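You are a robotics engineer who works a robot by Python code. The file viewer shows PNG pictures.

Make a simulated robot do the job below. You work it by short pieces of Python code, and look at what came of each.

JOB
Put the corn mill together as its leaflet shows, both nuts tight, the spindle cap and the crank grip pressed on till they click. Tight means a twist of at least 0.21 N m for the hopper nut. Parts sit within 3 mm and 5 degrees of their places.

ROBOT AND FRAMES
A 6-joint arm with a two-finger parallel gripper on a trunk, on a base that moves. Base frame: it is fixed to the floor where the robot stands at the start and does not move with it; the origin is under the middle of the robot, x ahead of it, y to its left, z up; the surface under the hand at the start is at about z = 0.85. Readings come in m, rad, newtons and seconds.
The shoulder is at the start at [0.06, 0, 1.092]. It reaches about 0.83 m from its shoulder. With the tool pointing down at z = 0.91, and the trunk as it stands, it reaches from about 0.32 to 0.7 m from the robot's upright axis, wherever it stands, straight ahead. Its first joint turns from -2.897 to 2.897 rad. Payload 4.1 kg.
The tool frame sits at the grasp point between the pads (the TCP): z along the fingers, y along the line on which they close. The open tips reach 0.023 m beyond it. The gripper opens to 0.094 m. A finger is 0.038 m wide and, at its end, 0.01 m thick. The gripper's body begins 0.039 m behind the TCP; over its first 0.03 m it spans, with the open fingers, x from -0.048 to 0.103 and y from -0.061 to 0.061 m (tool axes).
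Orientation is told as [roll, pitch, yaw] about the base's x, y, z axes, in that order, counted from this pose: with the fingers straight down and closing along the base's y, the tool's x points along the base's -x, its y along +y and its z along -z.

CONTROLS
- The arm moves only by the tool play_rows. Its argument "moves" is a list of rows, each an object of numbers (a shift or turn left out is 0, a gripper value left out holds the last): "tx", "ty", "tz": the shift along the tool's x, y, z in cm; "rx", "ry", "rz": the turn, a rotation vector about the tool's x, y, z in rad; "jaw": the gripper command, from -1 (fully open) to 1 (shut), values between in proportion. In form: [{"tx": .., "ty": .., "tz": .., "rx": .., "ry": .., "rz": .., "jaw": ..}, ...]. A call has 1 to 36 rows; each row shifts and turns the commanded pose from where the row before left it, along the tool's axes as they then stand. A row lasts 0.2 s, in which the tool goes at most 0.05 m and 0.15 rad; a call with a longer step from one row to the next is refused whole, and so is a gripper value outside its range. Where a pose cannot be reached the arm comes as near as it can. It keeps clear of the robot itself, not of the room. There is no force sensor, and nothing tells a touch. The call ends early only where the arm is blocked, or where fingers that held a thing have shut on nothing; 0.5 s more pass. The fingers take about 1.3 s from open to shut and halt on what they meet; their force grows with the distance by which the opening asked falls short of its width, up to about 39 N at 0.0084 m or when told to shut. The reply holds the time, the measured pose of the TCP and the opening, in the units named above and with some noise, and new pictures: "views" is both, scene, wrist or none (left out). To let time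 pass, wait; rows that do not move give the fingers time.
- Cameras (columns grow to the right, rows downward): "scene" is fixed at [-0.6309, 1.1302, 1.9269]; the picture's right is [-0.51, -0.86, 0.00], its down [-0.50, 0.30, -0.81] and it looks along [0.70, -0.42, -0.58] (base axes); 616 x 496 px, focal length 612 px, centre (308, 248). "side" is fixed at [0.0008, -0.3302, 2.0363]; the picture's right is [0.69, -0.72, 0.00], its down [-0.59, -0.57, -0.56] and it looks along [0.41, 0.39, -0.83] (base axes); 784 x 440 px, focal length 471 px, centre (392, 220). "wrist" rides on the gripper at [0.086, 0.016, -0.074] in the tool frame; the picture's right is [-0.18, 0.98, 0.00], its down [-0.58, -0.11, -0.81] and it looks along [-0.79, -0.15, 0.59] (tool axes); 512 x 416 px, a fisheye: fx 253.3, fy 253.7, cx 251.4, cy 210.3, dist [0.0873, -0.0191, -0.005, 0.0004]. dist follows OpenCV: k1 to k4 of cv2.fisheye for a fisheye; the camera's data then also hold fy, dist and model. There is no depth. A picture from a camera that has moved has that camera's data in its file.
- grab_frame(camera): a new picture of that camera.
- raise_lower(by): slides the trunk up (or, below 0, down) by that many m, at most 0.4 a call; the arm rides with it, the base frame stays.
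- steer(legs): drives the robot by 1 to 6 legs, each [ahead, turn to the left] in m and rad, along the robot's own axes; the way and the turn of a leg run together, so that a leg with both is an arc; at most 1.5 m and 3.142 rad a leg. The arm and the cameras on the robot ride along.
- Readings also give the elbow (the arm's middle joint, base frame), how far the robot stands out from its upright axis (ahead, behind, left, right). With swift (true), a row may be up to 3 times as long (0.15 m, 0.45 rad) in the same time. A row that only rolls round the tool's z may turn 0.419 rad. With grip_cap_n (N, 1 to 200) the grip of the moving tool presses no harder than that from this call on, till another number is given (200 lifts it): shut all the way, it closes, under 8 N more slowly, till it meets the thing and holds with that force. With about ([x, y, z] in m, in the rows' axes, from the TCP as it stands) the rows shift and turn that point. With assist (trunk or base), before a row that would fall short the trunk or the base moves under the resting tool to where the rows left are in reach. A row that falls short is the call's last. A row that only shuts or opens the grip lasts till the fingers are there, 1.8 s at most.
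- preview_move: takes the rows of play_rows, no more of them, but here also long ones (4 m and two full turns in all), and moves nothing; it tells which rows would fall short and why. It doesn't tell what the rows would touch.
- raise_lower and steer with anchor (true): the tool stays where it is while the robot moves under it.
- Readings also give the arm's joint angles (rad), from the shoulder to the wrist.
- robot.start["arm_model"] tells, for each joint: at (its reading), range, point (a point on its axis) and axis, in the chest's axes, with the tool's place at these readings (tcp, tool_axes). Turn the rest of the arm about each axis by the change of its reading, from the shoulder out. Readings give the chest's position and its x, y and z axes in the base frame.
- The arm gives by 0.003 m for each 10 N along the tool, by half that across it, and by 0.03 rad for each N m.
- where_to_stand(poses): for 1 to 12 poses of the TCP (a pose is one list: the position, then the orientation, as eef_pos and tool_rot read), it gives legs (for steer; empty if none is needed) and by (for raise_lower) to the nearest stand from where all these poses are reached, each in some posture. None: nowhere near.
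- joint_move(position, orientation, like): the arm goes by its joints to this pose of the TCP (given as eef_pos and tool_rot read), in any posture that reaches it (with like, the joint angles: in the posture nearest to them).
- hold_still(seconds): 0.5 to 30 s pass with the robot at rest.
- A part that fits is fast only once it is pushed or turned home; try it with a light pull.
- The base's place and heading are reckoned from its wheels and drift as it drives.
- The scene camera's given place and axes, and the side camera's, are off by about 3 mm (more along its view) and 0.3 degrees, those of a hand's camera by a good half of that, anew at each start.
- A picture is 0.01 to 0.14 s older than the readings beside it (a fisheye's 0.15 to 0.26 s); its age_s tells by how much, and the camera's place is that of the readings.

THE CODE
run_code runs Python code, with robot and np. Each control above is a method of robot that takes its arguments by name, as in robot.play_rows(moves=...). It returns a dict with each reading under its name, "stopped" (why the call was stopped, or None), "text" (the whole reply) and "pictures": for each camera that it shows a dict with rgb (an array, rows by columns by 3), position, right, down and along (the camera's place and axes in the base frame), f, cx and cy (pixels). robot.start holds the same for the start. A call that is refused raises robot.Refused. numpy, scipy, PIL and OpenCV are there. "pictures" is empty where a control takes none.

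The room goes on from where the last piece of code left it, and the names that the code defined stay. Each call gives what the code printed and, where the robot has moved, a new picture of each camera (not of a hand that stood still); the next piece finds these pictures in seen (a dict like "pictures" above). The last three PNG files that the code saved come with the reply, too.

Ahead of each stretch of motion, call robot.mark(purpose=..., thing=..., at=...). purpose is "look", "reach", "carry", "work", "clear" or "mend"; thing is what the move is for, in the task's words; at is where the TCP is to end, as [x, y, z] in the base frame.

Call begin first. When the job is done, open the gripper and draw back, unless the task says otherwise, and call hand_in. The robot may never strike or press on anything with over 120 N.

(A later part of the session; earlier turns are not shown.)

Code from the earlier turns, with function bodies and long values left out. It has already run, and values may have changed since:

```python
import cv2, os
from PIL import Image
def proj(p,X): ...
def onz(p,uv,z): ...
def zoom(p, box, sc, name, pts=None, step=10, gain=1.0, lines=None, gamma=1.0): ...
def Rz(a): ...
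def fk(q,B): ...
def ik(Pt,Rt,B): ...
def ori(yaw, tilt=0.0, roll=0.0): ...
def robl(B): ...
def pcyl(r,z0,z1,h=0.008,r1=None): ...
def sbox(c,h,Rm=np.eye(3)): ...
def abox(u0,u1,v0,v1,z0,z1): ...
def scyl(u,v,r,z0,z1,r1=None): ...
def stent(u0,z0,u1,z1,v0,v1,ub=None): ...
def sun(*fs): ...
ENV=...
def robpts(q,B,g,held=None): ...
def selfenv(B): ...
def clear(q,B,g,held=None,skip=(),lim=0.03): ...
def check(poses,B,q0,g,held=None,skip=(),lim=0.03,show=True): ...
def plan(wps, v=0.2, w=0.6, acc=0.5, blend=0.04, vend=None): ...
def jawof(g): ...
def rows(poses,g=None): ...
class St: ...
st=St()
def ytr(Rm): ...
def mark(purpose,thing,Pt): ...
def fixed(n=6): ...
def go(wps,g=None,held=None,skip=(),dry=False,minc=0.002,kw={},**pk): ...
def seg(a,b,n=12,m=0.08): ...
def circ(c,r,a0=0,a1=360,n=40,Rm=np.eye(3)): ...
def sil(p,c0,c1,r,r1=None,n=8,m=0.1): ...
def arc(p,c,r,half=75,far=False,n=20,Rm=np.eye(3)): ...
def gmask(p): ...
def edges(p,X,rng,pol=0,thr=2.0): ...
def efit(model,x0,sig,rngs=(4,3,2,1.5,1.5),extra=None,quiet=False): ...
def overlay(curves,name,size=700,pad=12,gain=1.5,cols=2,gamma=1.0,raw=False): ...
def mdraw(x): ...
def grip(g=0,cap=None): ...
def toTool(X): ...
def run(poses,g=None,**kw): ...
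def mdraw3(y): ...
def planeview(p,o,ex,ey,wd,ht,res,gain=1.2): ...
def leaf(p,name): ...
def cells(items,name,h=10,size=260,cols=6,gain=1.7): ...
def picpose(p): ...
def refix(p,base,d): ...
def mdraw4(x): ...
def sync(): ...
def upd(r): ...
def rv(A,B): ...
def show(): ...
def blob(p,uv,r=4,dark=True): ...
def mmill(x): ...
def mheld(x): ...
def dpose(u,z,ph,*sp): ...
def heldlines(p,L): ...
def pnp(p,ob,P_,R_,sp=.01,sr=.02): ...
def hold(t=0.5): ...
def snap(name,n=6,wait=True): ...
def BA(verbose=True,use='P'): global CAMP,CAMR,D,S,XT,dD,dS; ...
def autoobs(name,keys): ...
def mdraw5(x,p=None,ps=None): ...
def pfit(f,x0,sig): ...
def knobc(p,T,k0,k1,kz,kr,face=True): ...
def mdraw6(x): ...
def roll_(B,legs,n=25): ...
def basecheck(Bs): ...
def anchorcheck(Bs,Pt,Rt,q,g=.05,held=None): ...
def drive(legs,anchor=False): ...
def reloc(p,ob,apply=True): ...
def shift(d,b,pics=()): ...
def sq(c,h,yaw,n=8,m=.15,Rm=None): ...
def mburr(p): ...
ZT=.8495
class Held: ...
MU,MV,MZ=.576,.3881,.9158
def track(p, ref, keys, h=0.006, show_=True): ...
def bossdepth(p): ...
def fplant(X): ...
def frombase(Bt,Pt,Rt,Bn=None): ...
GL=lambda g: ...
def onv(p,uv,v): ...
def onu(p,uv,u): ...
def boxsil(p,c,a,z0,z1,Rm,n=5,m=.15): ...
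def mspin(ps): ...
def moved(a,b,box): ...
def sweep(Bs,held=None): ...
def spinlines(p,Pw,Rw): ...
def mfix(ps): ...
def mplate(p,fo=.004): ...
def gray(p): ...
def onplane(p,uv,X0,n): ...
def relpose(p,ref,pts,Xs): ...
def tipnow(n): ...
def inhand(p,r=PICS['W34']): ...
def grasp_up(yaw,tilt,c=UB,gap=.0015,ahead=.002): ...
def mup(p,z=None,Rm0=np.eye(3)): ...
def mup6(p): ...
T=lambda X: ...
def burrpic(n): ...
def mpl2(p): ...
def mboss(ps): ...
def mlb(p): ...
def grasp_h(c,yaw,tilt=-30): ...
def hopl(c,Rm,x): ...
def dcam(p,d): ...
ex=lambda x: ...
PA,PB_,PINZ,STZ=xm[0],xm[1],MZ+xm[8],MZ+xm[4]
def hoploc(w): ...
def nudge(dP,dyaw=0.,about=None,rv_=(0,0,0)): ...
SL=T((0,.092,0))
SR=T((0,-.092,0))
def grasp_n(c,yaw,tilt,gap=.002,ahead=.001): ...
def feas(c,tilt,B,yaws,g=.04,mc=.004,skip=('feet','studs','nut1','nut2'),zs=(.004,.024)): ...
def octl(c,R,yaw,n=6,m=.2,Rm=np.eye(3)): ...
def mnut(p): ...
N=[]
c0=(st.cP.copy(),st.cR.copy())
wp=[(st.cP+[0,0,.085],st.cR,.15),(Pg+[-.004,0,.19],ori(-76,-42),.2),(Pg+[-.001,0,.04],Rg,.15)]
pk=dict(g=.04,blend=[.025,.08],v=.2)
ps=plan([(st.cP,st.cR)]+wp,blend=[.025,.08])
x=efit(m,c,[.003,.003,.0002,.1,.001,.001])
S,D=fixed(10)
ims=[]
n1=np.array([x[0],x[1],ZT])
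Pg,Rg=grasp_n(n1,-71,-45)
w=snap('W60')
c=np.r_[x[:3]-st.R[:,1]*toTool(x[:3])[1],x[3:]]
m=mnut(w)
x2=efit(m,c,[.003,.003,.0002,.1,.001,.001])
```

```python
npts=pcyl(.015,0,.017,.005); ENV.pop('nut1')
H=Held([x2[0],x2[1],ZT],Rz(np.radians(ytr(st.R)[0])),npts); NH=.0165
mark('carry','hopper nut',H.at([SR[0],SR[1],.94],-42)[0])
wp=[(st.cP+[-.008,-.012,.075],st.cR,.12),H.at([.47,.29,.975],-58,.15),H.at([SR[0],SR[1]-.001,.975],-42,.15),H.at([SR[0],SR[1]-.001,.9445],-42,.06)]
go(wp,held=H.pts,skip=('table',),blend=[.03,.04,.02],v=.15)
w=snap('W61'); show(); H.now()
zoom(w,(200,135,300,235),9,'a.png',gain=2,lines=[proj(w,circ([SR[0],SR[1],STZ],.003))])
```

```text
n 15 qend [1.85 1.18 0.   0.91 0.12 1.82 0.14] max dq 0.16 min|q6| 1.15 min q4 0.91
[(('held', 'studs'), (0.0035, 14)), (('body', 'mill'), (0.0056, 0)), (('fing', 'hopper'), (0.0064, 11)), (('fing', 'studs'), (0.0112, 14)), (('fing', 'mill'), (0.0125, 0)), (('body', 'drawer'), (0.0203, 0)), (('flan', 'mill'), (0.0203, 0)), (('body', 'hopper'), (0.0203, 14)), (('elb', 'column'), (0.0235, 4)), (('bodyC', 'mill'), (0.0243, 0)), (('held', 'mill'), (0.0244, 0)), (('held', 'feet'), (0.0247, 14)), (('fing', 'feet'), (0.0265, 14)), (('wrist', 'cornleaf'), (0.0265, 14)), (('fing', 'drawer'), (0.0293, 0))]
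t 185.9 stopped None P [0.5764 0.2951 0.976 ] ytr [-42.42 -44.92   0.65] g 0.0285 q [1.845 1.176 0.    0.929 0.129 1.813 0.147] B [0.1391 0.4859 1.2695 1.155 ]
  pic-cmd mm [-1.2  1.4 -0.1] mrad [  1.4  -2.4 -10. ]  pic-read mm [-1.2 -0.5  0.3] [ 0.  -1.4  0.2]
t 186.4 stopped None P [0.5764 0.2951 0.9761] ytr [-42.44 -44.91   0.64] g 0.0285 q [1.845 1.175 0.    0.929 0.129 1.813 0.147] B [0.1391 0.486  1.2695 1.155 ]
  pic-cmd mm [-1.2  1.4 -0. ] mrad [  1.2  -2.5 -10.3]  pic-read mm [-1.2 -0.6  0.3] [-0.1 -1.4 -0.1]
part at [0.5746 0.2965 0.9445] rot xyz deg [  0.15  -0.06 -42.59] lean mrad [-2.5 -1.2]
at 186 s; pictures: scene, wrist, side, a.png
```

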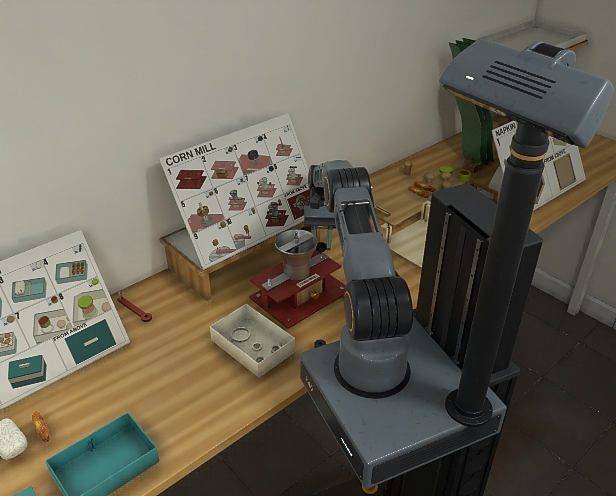

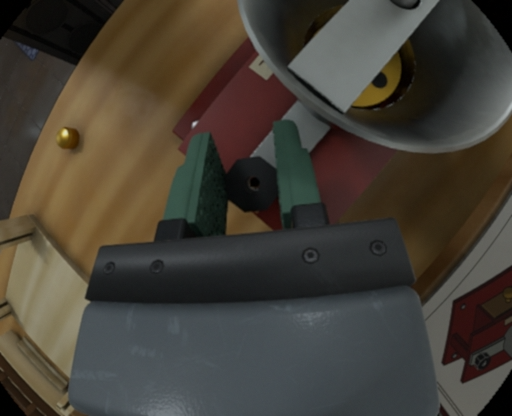

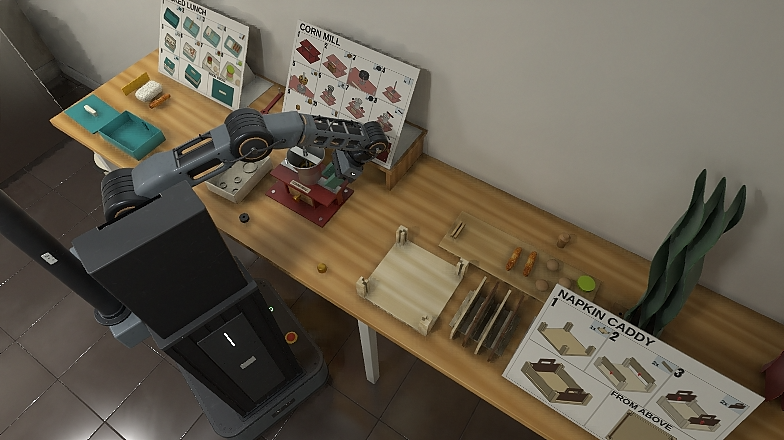

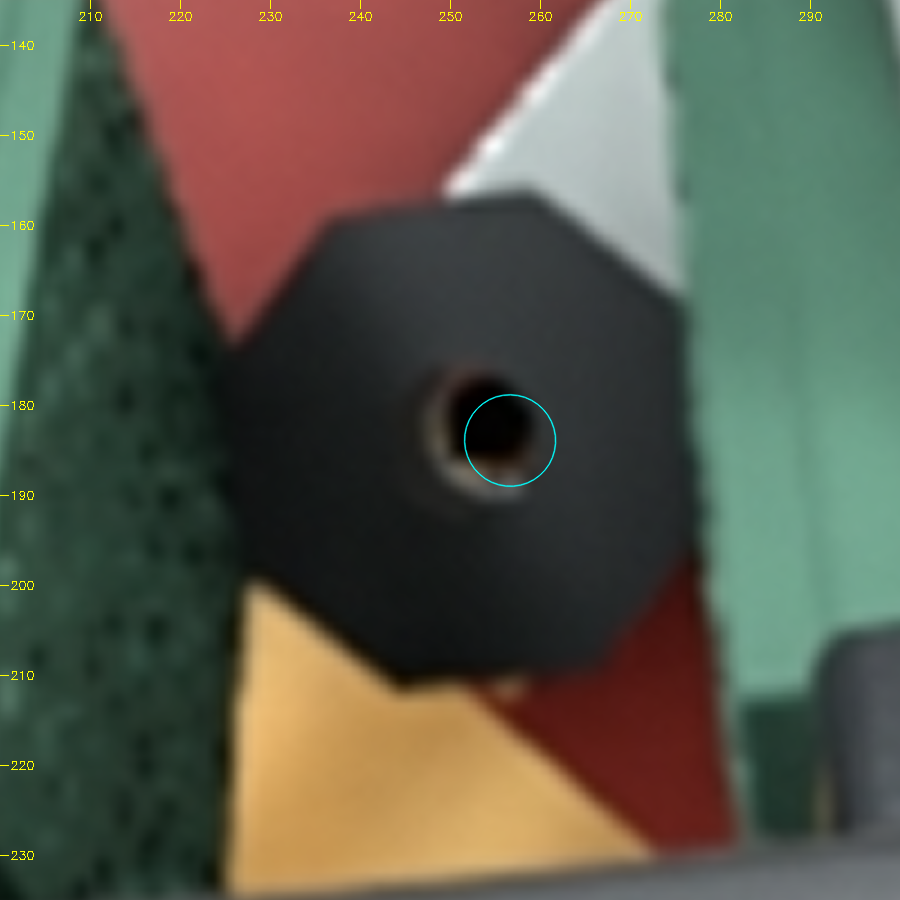

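```python
Pb=H.now(); print(onz(w,(254.7,181.3),STZ))
def nutpic(w,Pb):
    Ls=[proj(w,circ([*Pb[:2],STZ],.003)),proj(w,circ(Pb+[0,0,NH],.0042))]
    Image.fromarray(np.hstack([zoom(w,(235,165,272,202),18,None,gain=3.5,lines=l,step=5) for l in (None,Ls)])).save('a.png')
nutpic(w,Pb)
def millfit(w,side,name='b.png'):
    a,b=PA,PB_; s=side
    Ls=[seg(T((-b,s*a,0)),T((b,s*a,0)),40),seg(T((b,s*a,0)),T((b,s*.03,0)),25),seg(T((-b,s*a,0)),T((-b,s*.03,0)),25),seg(T((.014,s*.108,.0035)),T((.014,s*.04,.0035)),20),seg(T((-.014,s*.108,.0035)),T((-.014,s*.04,.0035)),20)]
    mk=gmask(w).copy(); cv2.fillConvexPoly(mk,cv2.convexHull(np.int32(proj(w,circ(T((0,0,.1)),.058)))),1); cv2.fillConvexPoly(mk,cv2.convexHull(np.int32(proj(w,np.vstack([circ(w['P']+w['R']@H.p+[0,0,z],.017) for z in (0,NH)])))),1)
    def m(d):
        q=dcam(w,d); q['mask']=mk; return [(q,l) for l in Ls]
    d=efit(m,[0]*6,[.003,.003,.0015,.0015,.0015,.004],quiet=True); print('true-pic',np.round(d*1000,2)); overlay(m(d),name,gain=2); return dcam(w,d)
q=millfit(w,-1); print((q['P']+q['R']@H.p-SR)*1000)
```

```text
part at [0.5746 0.2965 0.9445] rot xyz deg [  0.15  -0.06 -42.59] lean mrad [-2.5 -1.2]
[0.5739 0.2966 0.9401]
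true-pic [ 1.99  0.32 -0.27 -0.24  0.99  0.28]
[ 0.8271  0.7551 28.3961]
at 186 s; pictures: a.png, b.png
```

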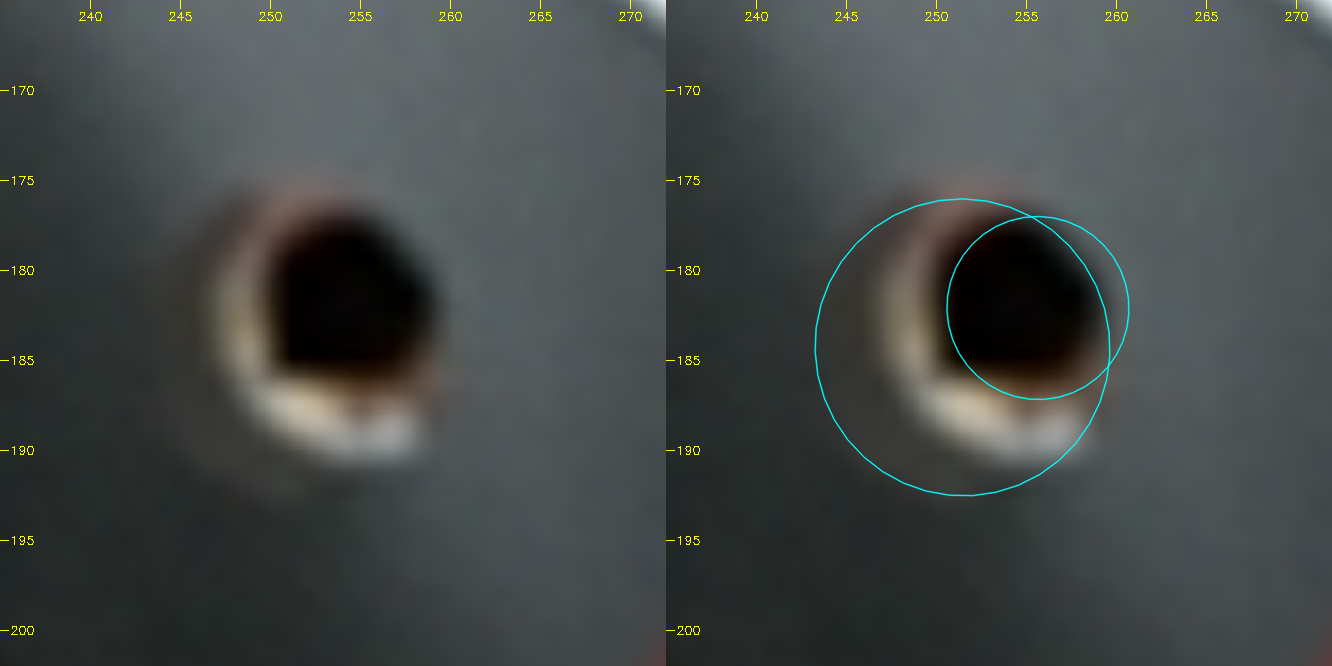

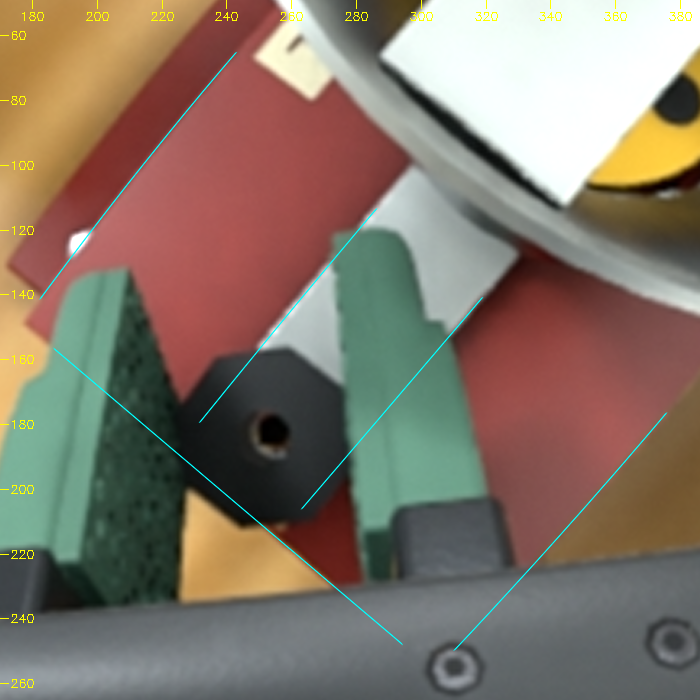

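```python
go([nudge([-.0006,-.0001,-.002])+(.015,),nudge([-.0006,-.0001,-.009])+(.015,)],blend=.001,skip=('studs',))
w=snap('W62'); show(); Pb=H.now(); nutpic(w,Pb); q=millfit(w,-1); print((q['P']+q['R']@H.p-SR)*1000)
```

```text
n 5 qend [1.85 1.2  0.   0.91 0.12 1.81 0.14] max dq 0.01 min|q6| 1.81 min q4 0.91
[(('fing', 'hopper'), (0.0144, 0)), (('fing', 'feet'), (0.0175, 4)), (('body', 'hopper'), (0.0185, 3)), (('fing', 'mill'), (0.0208, 4)), (('wrist', 'cornleaf'), (0.0224, 4))]
t 187.6 stopped None P [0.5757 0.2939 0.9681] ytr [-42.53 -44.95   0.54] g 0.0285 q [1.847 1.189 0.    0.93  0.127 1.799 0.143] B [0.139  0.486  1.2695 1.155 ]
  pic-cmd mm [-1.3  0.2  1. ] mrad [  0.7  -1.2 -10.7]  pic-read mm [-1.1 -1.5 -0.6] [-0.6 -0.1 -0.5]
t 188.1 stopped None P [0.5758 0.2937 0.9679] ytr [-42.54 -44.94   0.54] g 0.0285 q [1.847 1.189 0.    0.929 0.127 1.799 0.143] B [0.1391 0.486  1.2695 1.155 ]
  pic-cmd mm [-1.3  0.1  0.8] mrad [  0.6  -1.3 -10.7]  pic-read mm [-1.1 -1.5 -0.6] [-0.8 -0.2 -0.5]
part at [0.574  0.2951 0.9363] rot xyz deg [  0.07  -0.03 -42.61] lean mrad [-1.3 -0.5]
true-pic [ 1.37  1.27 -0.35 -0.04  0.88  0.57]
[-0.4612  0.2911 20.138 ]
at 188 s; pictures: scene, wrist, side, a.png, b.png
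```

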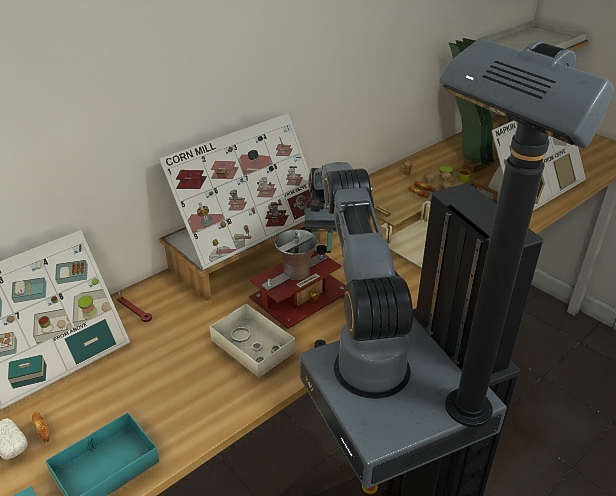

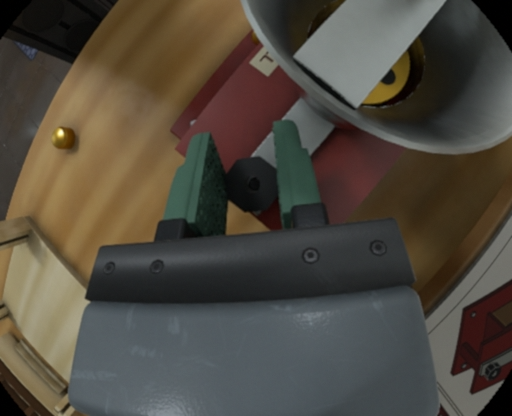

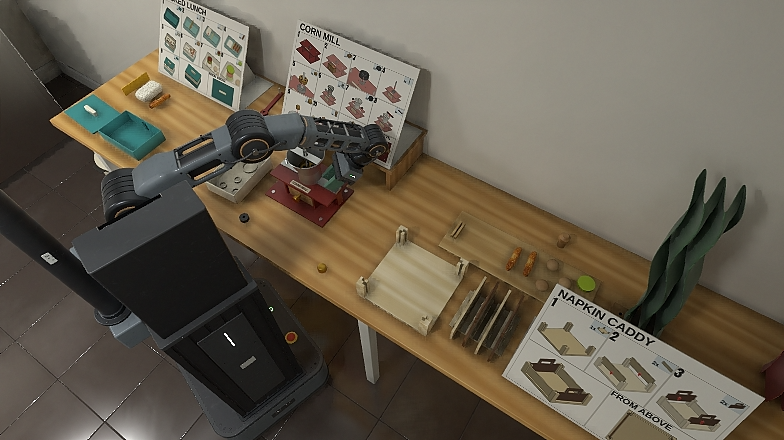

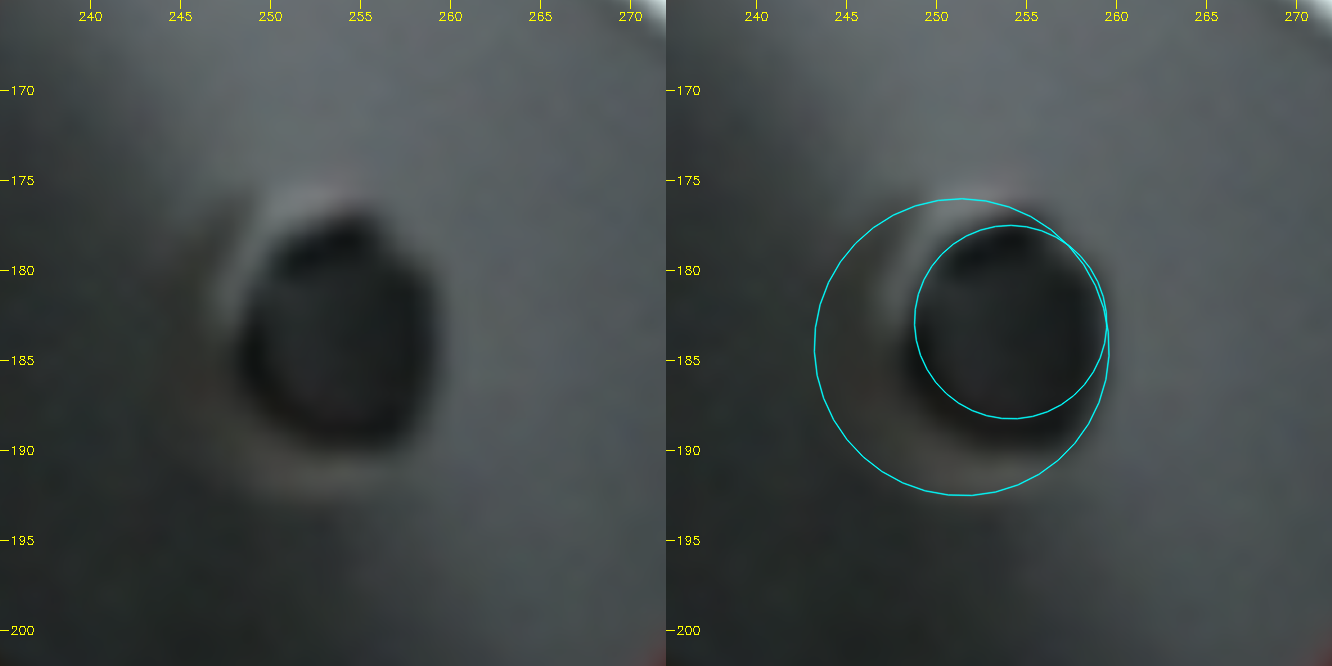

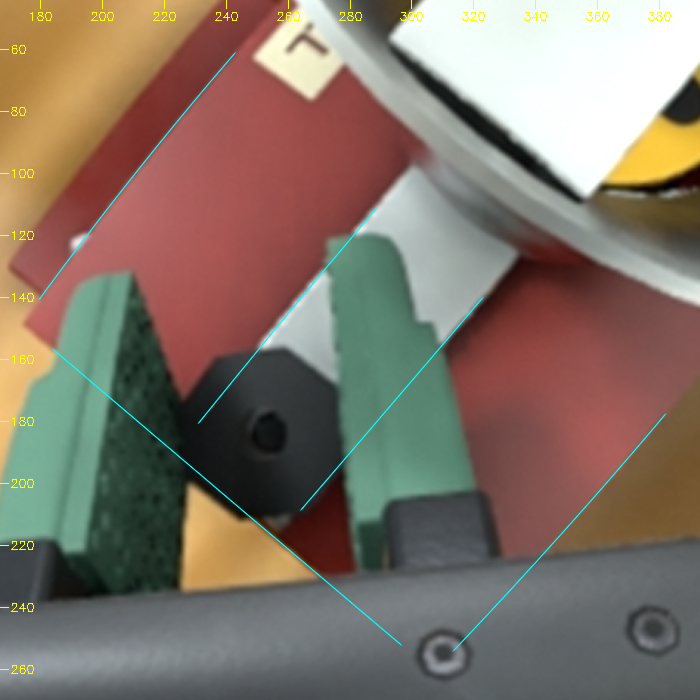

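```python
for i in range(4):
    go([nudge([0,0,-.005])+(.015,)],skip=('studs','feet')); Pb=H.now()
    if (st.P-st.cP)[2]>.0025: break
w=snap('W63'); show(); Pb=H.now(); nutpic(w,Pb); q=millfit(w,-1); print((q['P']+q['R']@H.p-SR)*1000)
```

```text
n 3 qend [1.85 1.21 0.   0.91 0.12 1.8  0.14] max dq 0.02 min|q6| 1.8 min q4 0.91
[(('fing', 'mill'), (0.0158, 2)), (('fing', 'hopper'), (0.0175, 0)), (('body', 'hopper'), (0.0193, 0)), (('wrist', 'cornleaf'), (0.0198, 2))]
t 188.7 stopped None P [0.5767 0.2941 0.963 ] ytr [-42.55 -44.9    0.62] g 0.0285 q [1.847 1.201 0.    0.923 0.127 1.794 0.143] B [0.1391 0.4859 1.2695 1.155 ]
  pic-cmd mm [-0.4  0.5  0.9] mrad [  0.9  -2.5 -11.9]  pic-read mm [ 0.6 -1.7 -0.2] [-0.4 -1.4 -1.8]
part at [0.5749 0.2955 0.9314] rot xyz deg [  0.13  -0.07 -42.68] lean mrad [-2.5 -0.9]
n 3 qend [1.85 1.22 0.   0.9  0.12 1.8  0.14] max dq 0.02 min|q6| 1.8 min q4 0.9
[(('fing', 'mill'), (0.0108, 2)), (('wrist', 'cornleaf'), (0.0173, 2)), (('fing', 'hopper'), (0.0192, 0)), (('body', 'hopper'), (0.0209, 0))]
t 189.4 stopped None P [0.5759 0.2945 0.9598] ytr [-42.5  -44.92   0.65] g 0.0285 q [1.847 1.21  0.    0.918 0.127 1.789 0.143] B [0.1391 0.4859 1.2695 1.155 ]
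  pic-cmd mm [-1.1  0.9  2.7] mrad [  1.3  -2.5 -11.4]  pic-read mm [-1.2 -0.1  1.8] [ 0.8  0.6 -0.5]
part at [0.5742 0.2959 0.9282] rot xyz deg [  0.15  -0.06 -42.65] lean mrad [-2.5 -1.3]
t 189.9 stopped None P [0.576  0.2945 0.9598] ytr [-42.51 -44.9    0.64] g 0.0285 q [1.847 1.21  0.    0.918 0.127 1.789 0.143] B [0.1391 0.486  1.2695 1.155 ]
  pic-cmd mm [-1.1  0.8  2.7] mrad [  1.   -2.6 -11.4]  pic-read mm [-1.2 -0.2  1.8] [ 0.5  0.4 -0.5]
part at [0.5742 0.2959 0.9282] rot xyz deg [  0.14  -0.07 -42.65] lean mrad [-2.6 -1. ]
true-pic [ 1.66  0.36 -1.42 -0.11  1.29  1.09]
[ 0.049   0.147  10.9481]
at 190 s; pictures: scene, wrist, side, a.png, b.png
```

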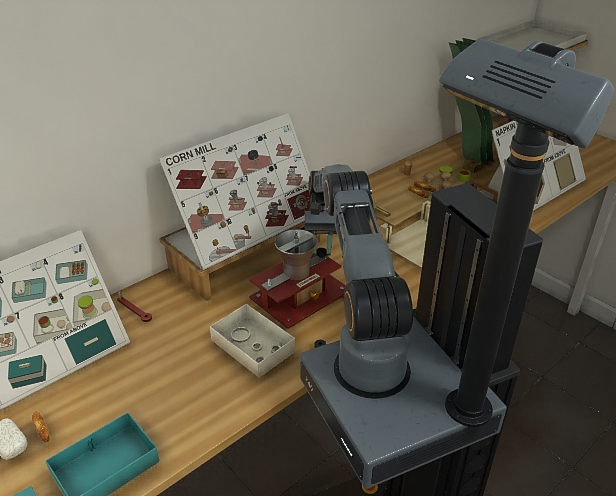

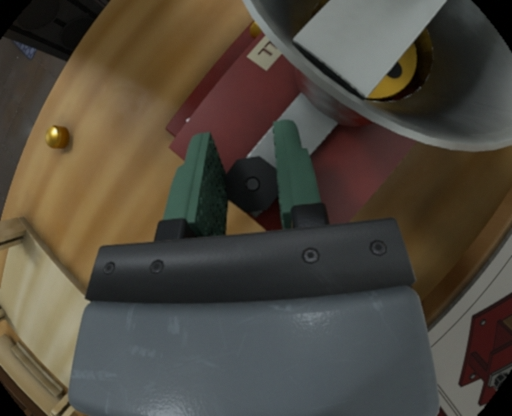

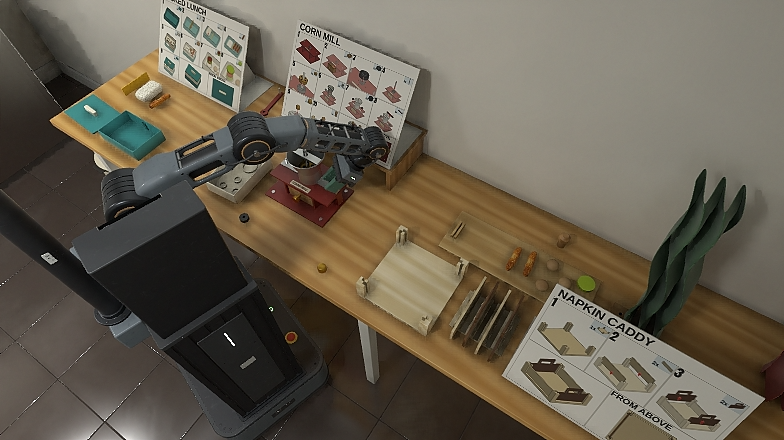

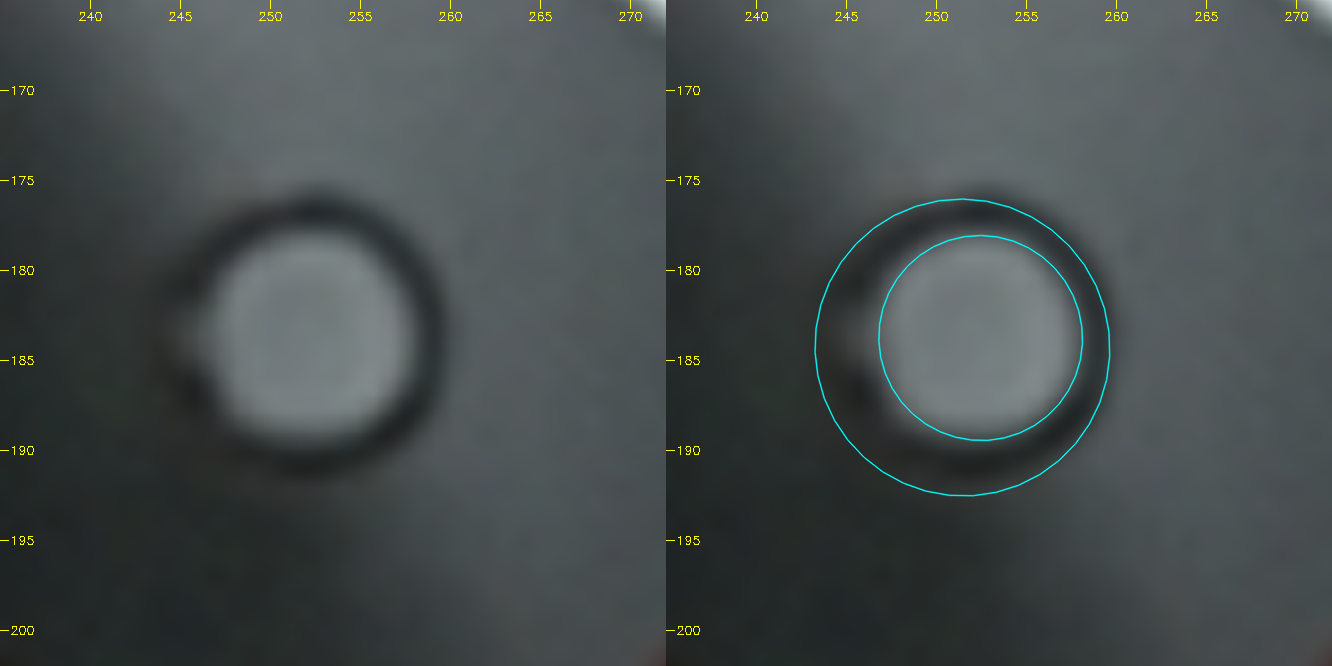

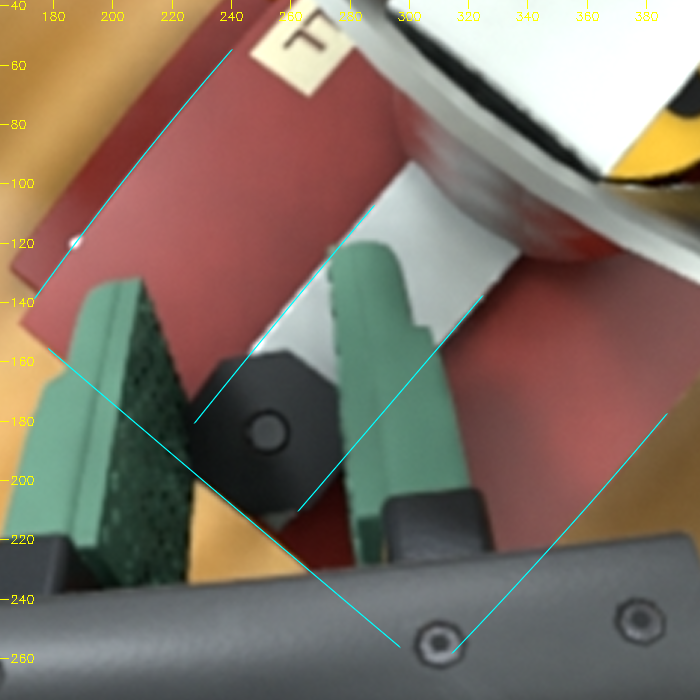

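```python
def errs():
    f=fk(st.q,st.B); o=[]
    for Pt,Rt in ((st.P,st.R),(st.rP,st.rR),(f['P'],f['R'])): o.append(np.r_[(Pt+Rt@H.p-st.cP-st.cR@H.p)*1000,rv(Rt,st.cR)])
    print('  err pic/read/fk',[np.round(a,1).tolist() for a in o]); return np.mean(o,0)
errs()
for i in range(2):
    go([nudge([0,0,-.0045])+(.015,)],skip=('studs','feet')); Pb=H.now()
    if errs()[2]>.0025*1000: break
w=snap('W64'); Pb=H.now(); nutpic(w,Pb); q=millfit(w,-1); print((q['P']+q['R']@H.p-SR)*1000,(st.cP+st.cR@H.p-SR)*1000)
```

```text
err pic/read/fk [[-1.0, 0.9, 2.7, 1.0, -2.6, -11.4], [0.3, 1.0, 0.9, 0.5, -3.1, -10.9], [-0.3, 2.3, 1.5, 1.0, -1.1, -8.1]]
n 3 qend [1.85 1.23 0.   0.9  0.12 1.79 0.14] max dq 0.02 min|q6| 1.79 min q4 0.9
[(('fing', 'mill'), (0.0063, 2)), (('wrist', 'cornleaf'), (0.015, 2)), (('fing', 'hopper'), (0.0205, 0)), (('body', 'hopper'), (0.0226, 0)), (('cam', 'hopper'), (0.0294, 2))]
t 190.6 stopped None P [0.576  0.2945 0.9598] ytr [-42.5  -44.98   0.64] g 0.0285 q [1.847 1.218 0.    0.904 0.127 1.796 0.143] B [0.1389 0.4862 1.2695 1.1549]
  pic-cmd mm [-1.   0.8  7.2] mrad [  2.   -1.6 -11.4]  pic-read mm [-1.2 -0.2  1.9] [-0.7 -2.  -0.2]
part at [0.5742 0.2959 0.9282] rot xyz deg [  0.15   0.01 -42.65] lean mrad [-1.7 -2. ]
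  err pic/read/fk [[-0.9, 0.9, 7.2, 2.0, -1.6, -11.4], [0.2, 1.1, 5.3, 2.7, 0.4, -11.2], [0.6, 1.8, 5.4, 1.9, -0.5, -7.4]]
part at [0.5742 0.2959 0.9282] rot xyz deg [  0.14   0.01 -42.65] lean mrad [-1.5 -2. ]
true-pic [ 1.65  0.39 -1.42 -0.15  1.19  0.48]
[ 0.0539  0.1818 10.9433] [-0.6 -1.1  5.2]
at 191 s; pictures: scene, wrist, side, a.png, b.png
```

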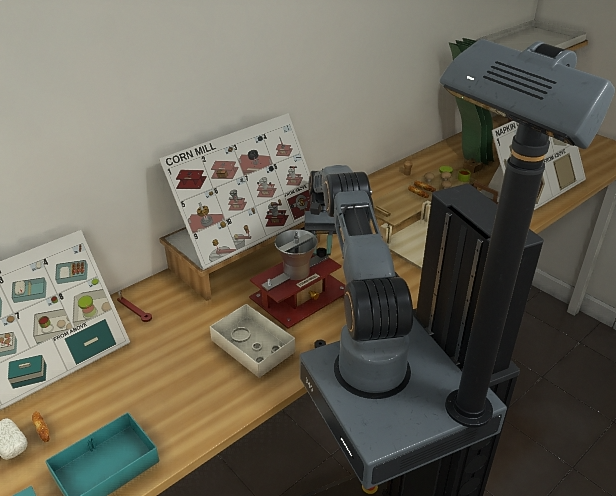

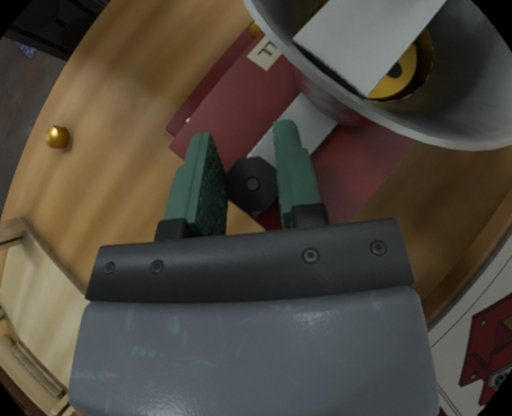

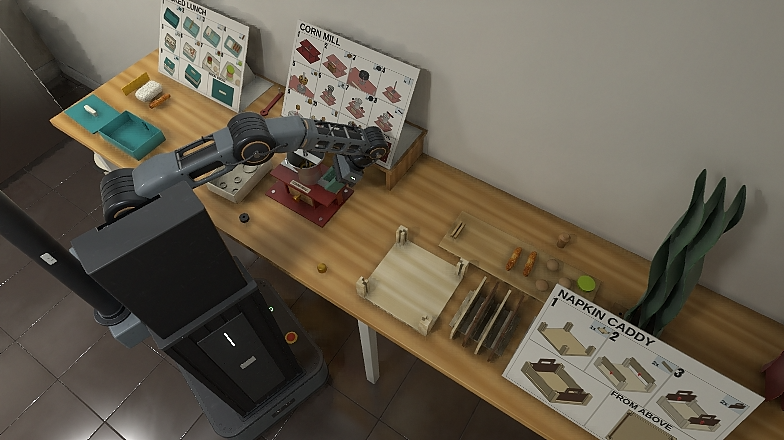

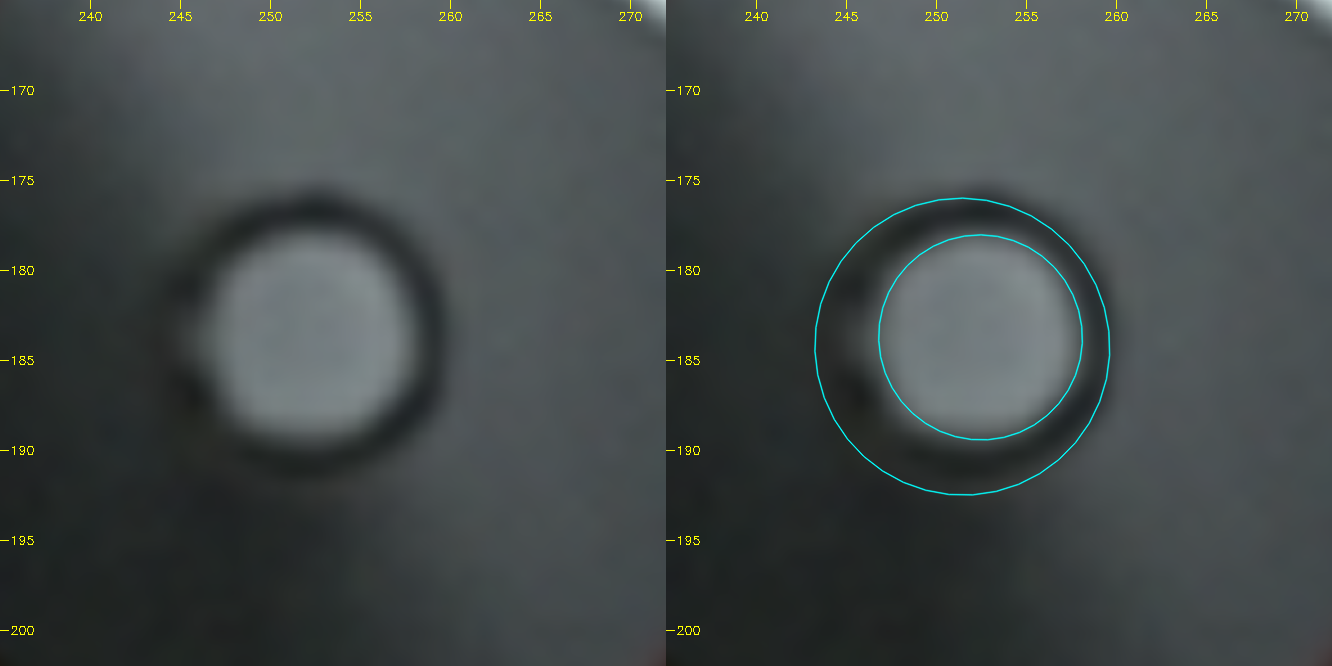

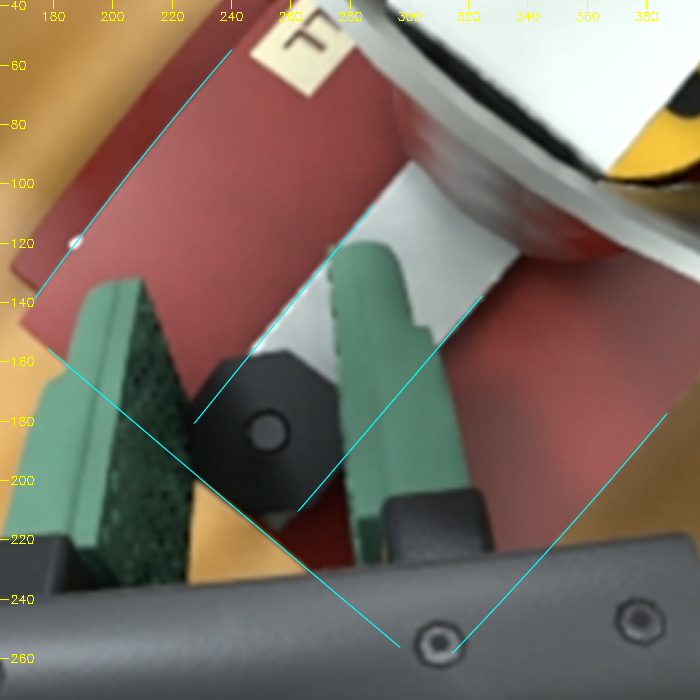

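```python
def cyaw(): M=st.cR@H.R; return np.degrees(np.arctan2(M[1,0],M[0,0]))
def stroke(y1,c1,g=None,w=.68,dry=False,ease=.15,skip=('studs','feet','mill'),y0=None):
    y0=cyaw() if y0 is None else y0; c0=st.cP+st.cR@H.p; c1=np.array(c1,float); n=max(2,int(abs(y1-y0)/4))
    wps=[H.at(c0+(c1-c0)*min(1,t/ease),y0+(y1-y0)*t) for t in np.linspace(0,1,n+1)[1:]]
    return go(wps,g=g,w=w,v=.2,acc=.7,blend=.001,dry=dry,skip=skip)
mark('work','hopper nut',H.at(SR+[0,0,.008],-152)[0])
stroke(-152,SR+[-.0003,-.001,.0075])
errs(); w=snap('W65'); errs(); Pb=H.now(); nutpic(w,Pb); q=millfit(w,-1); print((q['P']+q['R']@H.p-SR)*1000,(st.cP+st.cR@H.p-SR)*1000)
```

```text
n 17 qend [2.06 0.75 0.   1.89 1.35 0.76 0.72] max dq 0.12 min|q6| 0.76 min q4 0.89
[(('body', 'hopper'), (0.0121, 16)), (('wrist', 'cornleaf'), (0.015, 0)), (('elb', 'column'), (0.0192, 13)), (('fing', 'hopper'), (0.0206, 2)), (('cam', 'hopper'), (0.0294, 0))]
t 194.8 stopped None P [0.5731 0.2961 0.9592] ytr [-152.4   -45.49    0.54] g 0.0282 q [2.053 0.744 0.    1.897 1.363 0.766 0.712] B [0.1404 0.4861 1.2695 1.1556]
  pic-cmd mm [-0.5  2.3  4.2] mrad [ 3.1 -8.6 -8.3]  pic-read mm [-2.   0.8 -0.8] [-1.4  0.5 -0.4]
  err pic/read/fk [[-0.2, 2.4, 4.2, 3.1, -8.6, -8.3], [1.8, 1.6, 5.1, 4.4, -9.0, -7.9], [3.0, 2.7, 3.6, 4.8, -7.9, -5.5]]
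  err pic/read/fk [[-0.3, 2.3, 4.2, 3.1, -9.3, -9.1], [1.7, 1.6, 5.1, 3.2, -9.7, -9.3], [3.0, 2.8, 4.3, 3.5, -9.5, -5.1]]
part at [0.5752 0.2974 0.9275] rot xyz deg [   0.09    0.55 -152.52] lean mrad [-9.3 -3. ]
true-pic [ 0.55 -0.71 -0.67  0.03  0.1   1.15]
[-0.0555  0.6301 11.0468] [-0.3 -1.   7.5]
at 195 s; pictures: scene, wrist, side, a.png, b.png
```

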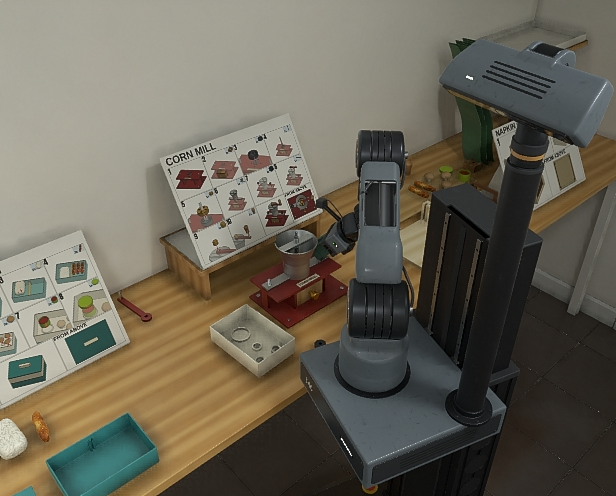

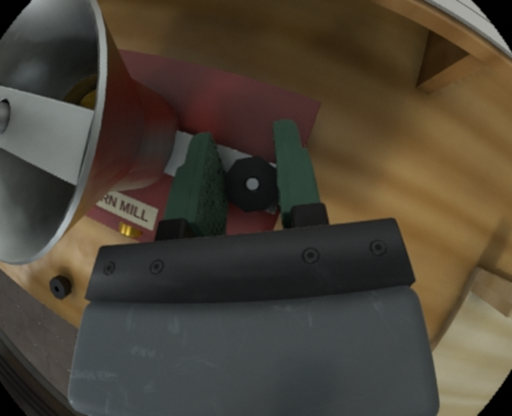

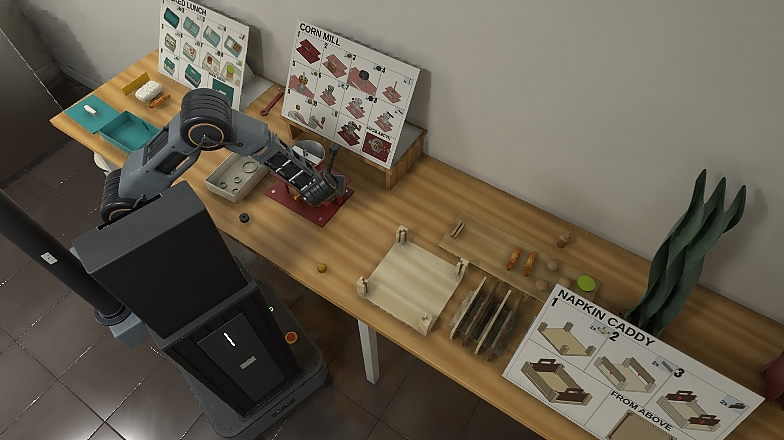

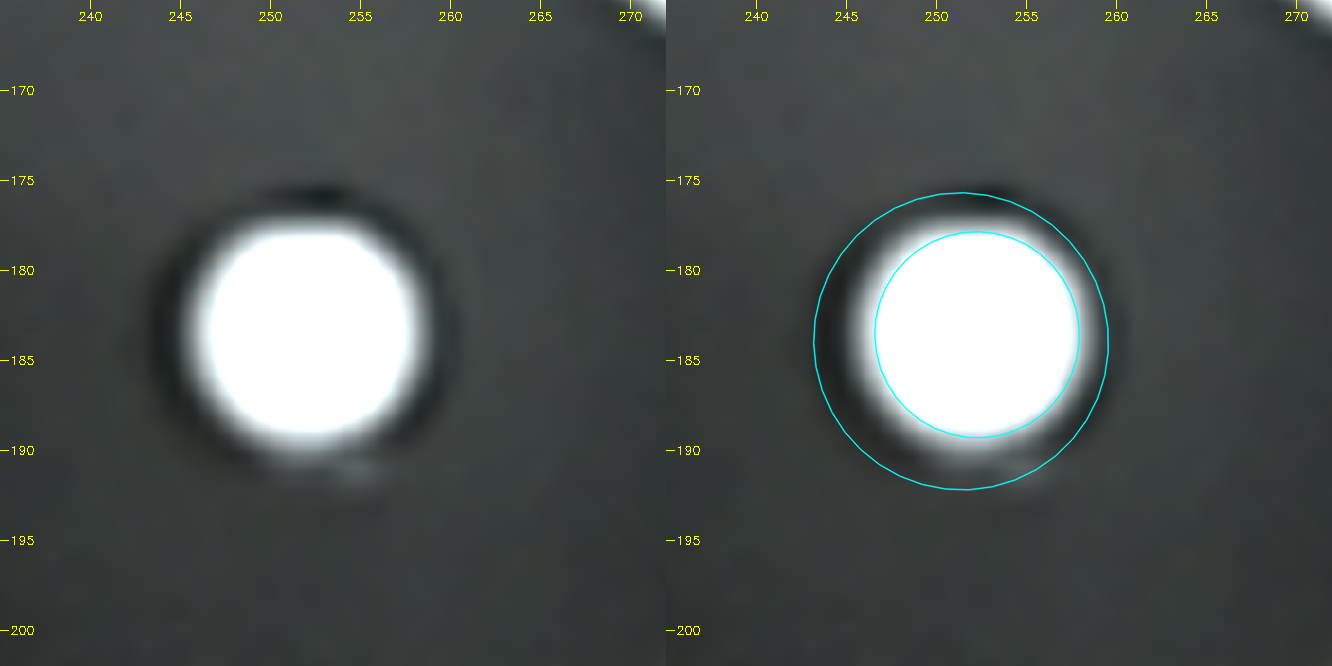

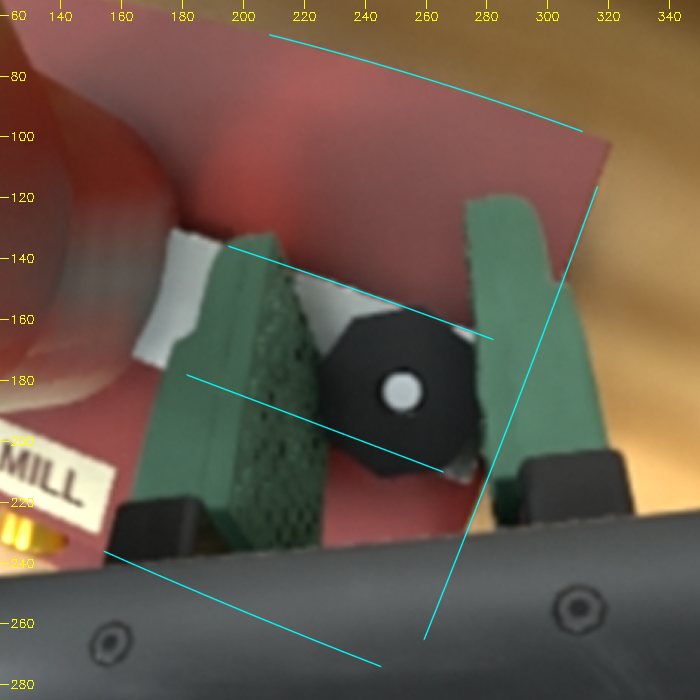

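```python
def nutmeas(w,side,yaw0=None):
    q=millfit(w,side); c=(SR if side<0 else SL); q['mask']=gmask(w); best=None
    for y in np.radians(np.arange(0,45,7.5)):
        m=lambda x:[(q,l) for l in octl([c[0]+x[2],c[1]+x[3],MZ+x[0]+NH],.01493,x[1],n=8,m=.12)]
        x=efit(m,[.009,y,0,0],[.004,.1,.0005,.0005],rngs=(3,2,1.5),quiet=True); E=[(edges(q,l,1.5),l) for _,l in m(x)]
        s=np.sum([np.sum((e[2]>0)*np.exp(-((proj(q,l)-e[0])**2).sum(1)/.1)) for e,l in E])
        if best is None or s>best[0]: best=(s,x)
    x=best[1]; print('nut z mm %.2f yaw %.1f'%(x[0]*1000,np.degrees(x[1])%45),np.round(x[2:]*1000,2),'hand',np.round((q['P']+q['R']@H.p-c)*1000,2),'hand yaw %.2f'%ytr(q['R'])[0],'cmd',np.round((st.cP+st.cR@H.p-c)*1000,2)); overlay(m(x),'a.png',gain=2.5,raw=True,size=500); return x
nutmeas(w,-1)
def regrip(c,y,z):
    run([(st.cP,st.cR),H.at(c+[0,0,z],cyaw())]); grip(.04); stroke(y,c+[0,0,z],w=.72); grip(0)
cR_=SR+[-.0003,-.001,0]
regrip(cR_,-42,.010); w=snap('W66'); errs(); nutmeas(w,-1)
stroke(-152,cR_+[0,0,.0075]); w=snap('W67'); errs(); nutmeas(w,-1)
```

```text
true-pic [ 0.55 -0.71 -0.67  0.03  0.1   1.15]
nut z mm 11.16 yaw 29.4 [-0.13  0.62] hand [-0.06  0.63 11.05] hand yaw -152.37 cmd [-0.3 -1.   7.5]
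t 195.6 stopped None P [0.573  0.2961 0.9591] ytr [-152.46  -45.5     0.55] g 0.0282 q [2.053 0.742 0.    1.899 1.365 0.766 0.709] B [0.1408 0.4858 1.2695 1.1555]
  pic-cmd mm [-0.6  2.2  1.7] mrad [ 3.1 -8.8 -9.5]  pic-read mm [-2.1  0.7 -0.9] [-1.4  0.3 -1.6]
t 196.4 stopped None P [0.5717 0.295  0.9581] ytr [-152.72  -45.06    0.44] g 0.0405 q [2.054 0.738 0.    1.906 1.361 0.761 0.71 ] B [0.1403 0.4858 1.2695 1.1556]
  pic-cmd mm [-1.8  1.2  0.7] mrad [  0.6  -1.3 -12.6]  pic-read mm [-1.1 -1.1  0.7] [-0.9 -0.9 -3.2]
n 16 qend [1.85 1.22 0.   0.91 0.12 1.79 0.14] max dq 0.13 min|q6| 0.76 min q4 0.91
[(('body', 'hopper'), (0.0112, 0)), (('fing', 'hopper'), (0.0159, 0)), (('wrist', 'cornleaf'), (0.0171, 15)), (('elb', 'column'), (0.0192, 3))]
t 199.9 stopped None P [0.5768 0.2949 0.9571] ytr [-42.49 -44.82   0.46] g 0.0405 q [1.845 1.215 0.    0.913 0.126 1.789 0.145] B [0.1404 0.4859 1.2695 1.1556]
  pic-cmd mm [-0.5  1.2 -0.4] mrad [-1.6 -2.1 -8.9]  pic-read mm [-0.8 -0.6 -0.7] [ 0.4 -2.7 -0.2]
t 200.8 stopped None P [0.5769 0.2948 0.9574] ytr [-42.5  -44.83   0.42] g 0.0281 q [1.845 1.215 0.    0.913 0.124 1.791 0.145] B [0.1404 0.4859 1.2695 1.1557]
  pic-cmd mm [-0.5  1.  -0.1] mrad [-1.8 -1.8 -8.6]  pic-read mm [-0.7 -0.6 -0.7] [ 0.1 -2.4  0.1]
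  err pic/read/fk [[-0.4, 0.9, -0.1, -2.4, -2.3, -8.0], [0.2, 1.6, 0.7, -2.0, 0.5, -8.7], [1.6, 2.0, 1.3, -3.2, -0.4, -6.0]]
true-pic [ 1.02 -0.06 -0.18 -0.11  1.82  0.06]
nut z mm 10.77 yaw 28.2 [0.06 0.18] hand [ 0.24 -0.13  9.75] hand yaw -42.54 cmd [-0.3 -1.  10. ]
n 17 qend [2.06 0.75 0.   1.89 1.35 0.76 0.71] max dq 0.12 min|q6| 0.76 min q4 0.91
[(('body', 'hopper'), (0.0121, 16)), (('wrist', 'cornleaf'), (0.0171, 0)), (('elb', 'column'), (0.0192, 13)), (('fing', 'hopper'), (0.0203, 1))]
t 205.0 stopped None P [0.5735 0.2941 0.9565] ytr [-152.21  -45.33    0.64] g 0.0281 q [2.054 0.745 0.    1.895 1.361 0.764 0.709] B [0.1406 0.4863 1.2695 1.1556]
  pic-cmd mm [-0.   0.3  1.5] mrad [ 0.7 -6.7 -6.1]  pic-read mm [-0.9 -2.3 -0.4] [-1.1  0.3 -2.8]
  err pic/read/fk [[0.2, 0.4, 1.6, 1.9, -5.5, -6.1], [1.1, 2.7, 2.0, 1.3, -6.2, -5.3], [2.9, 2.2, 3.4, 2.4, -6.9, -2.1]]
true-pic [-0.22  1.06  0.81  0.01 -0.18  1.26]
nut z mm 11.20 yaw 8.5 [0.01 0.39] hand [-0.33  0.44  9.86] hand yaw -152.22 cmd [-0.3 -1.   7.5]
at 205 s; pictures: scene, wrist, side, b.png, a.png
```

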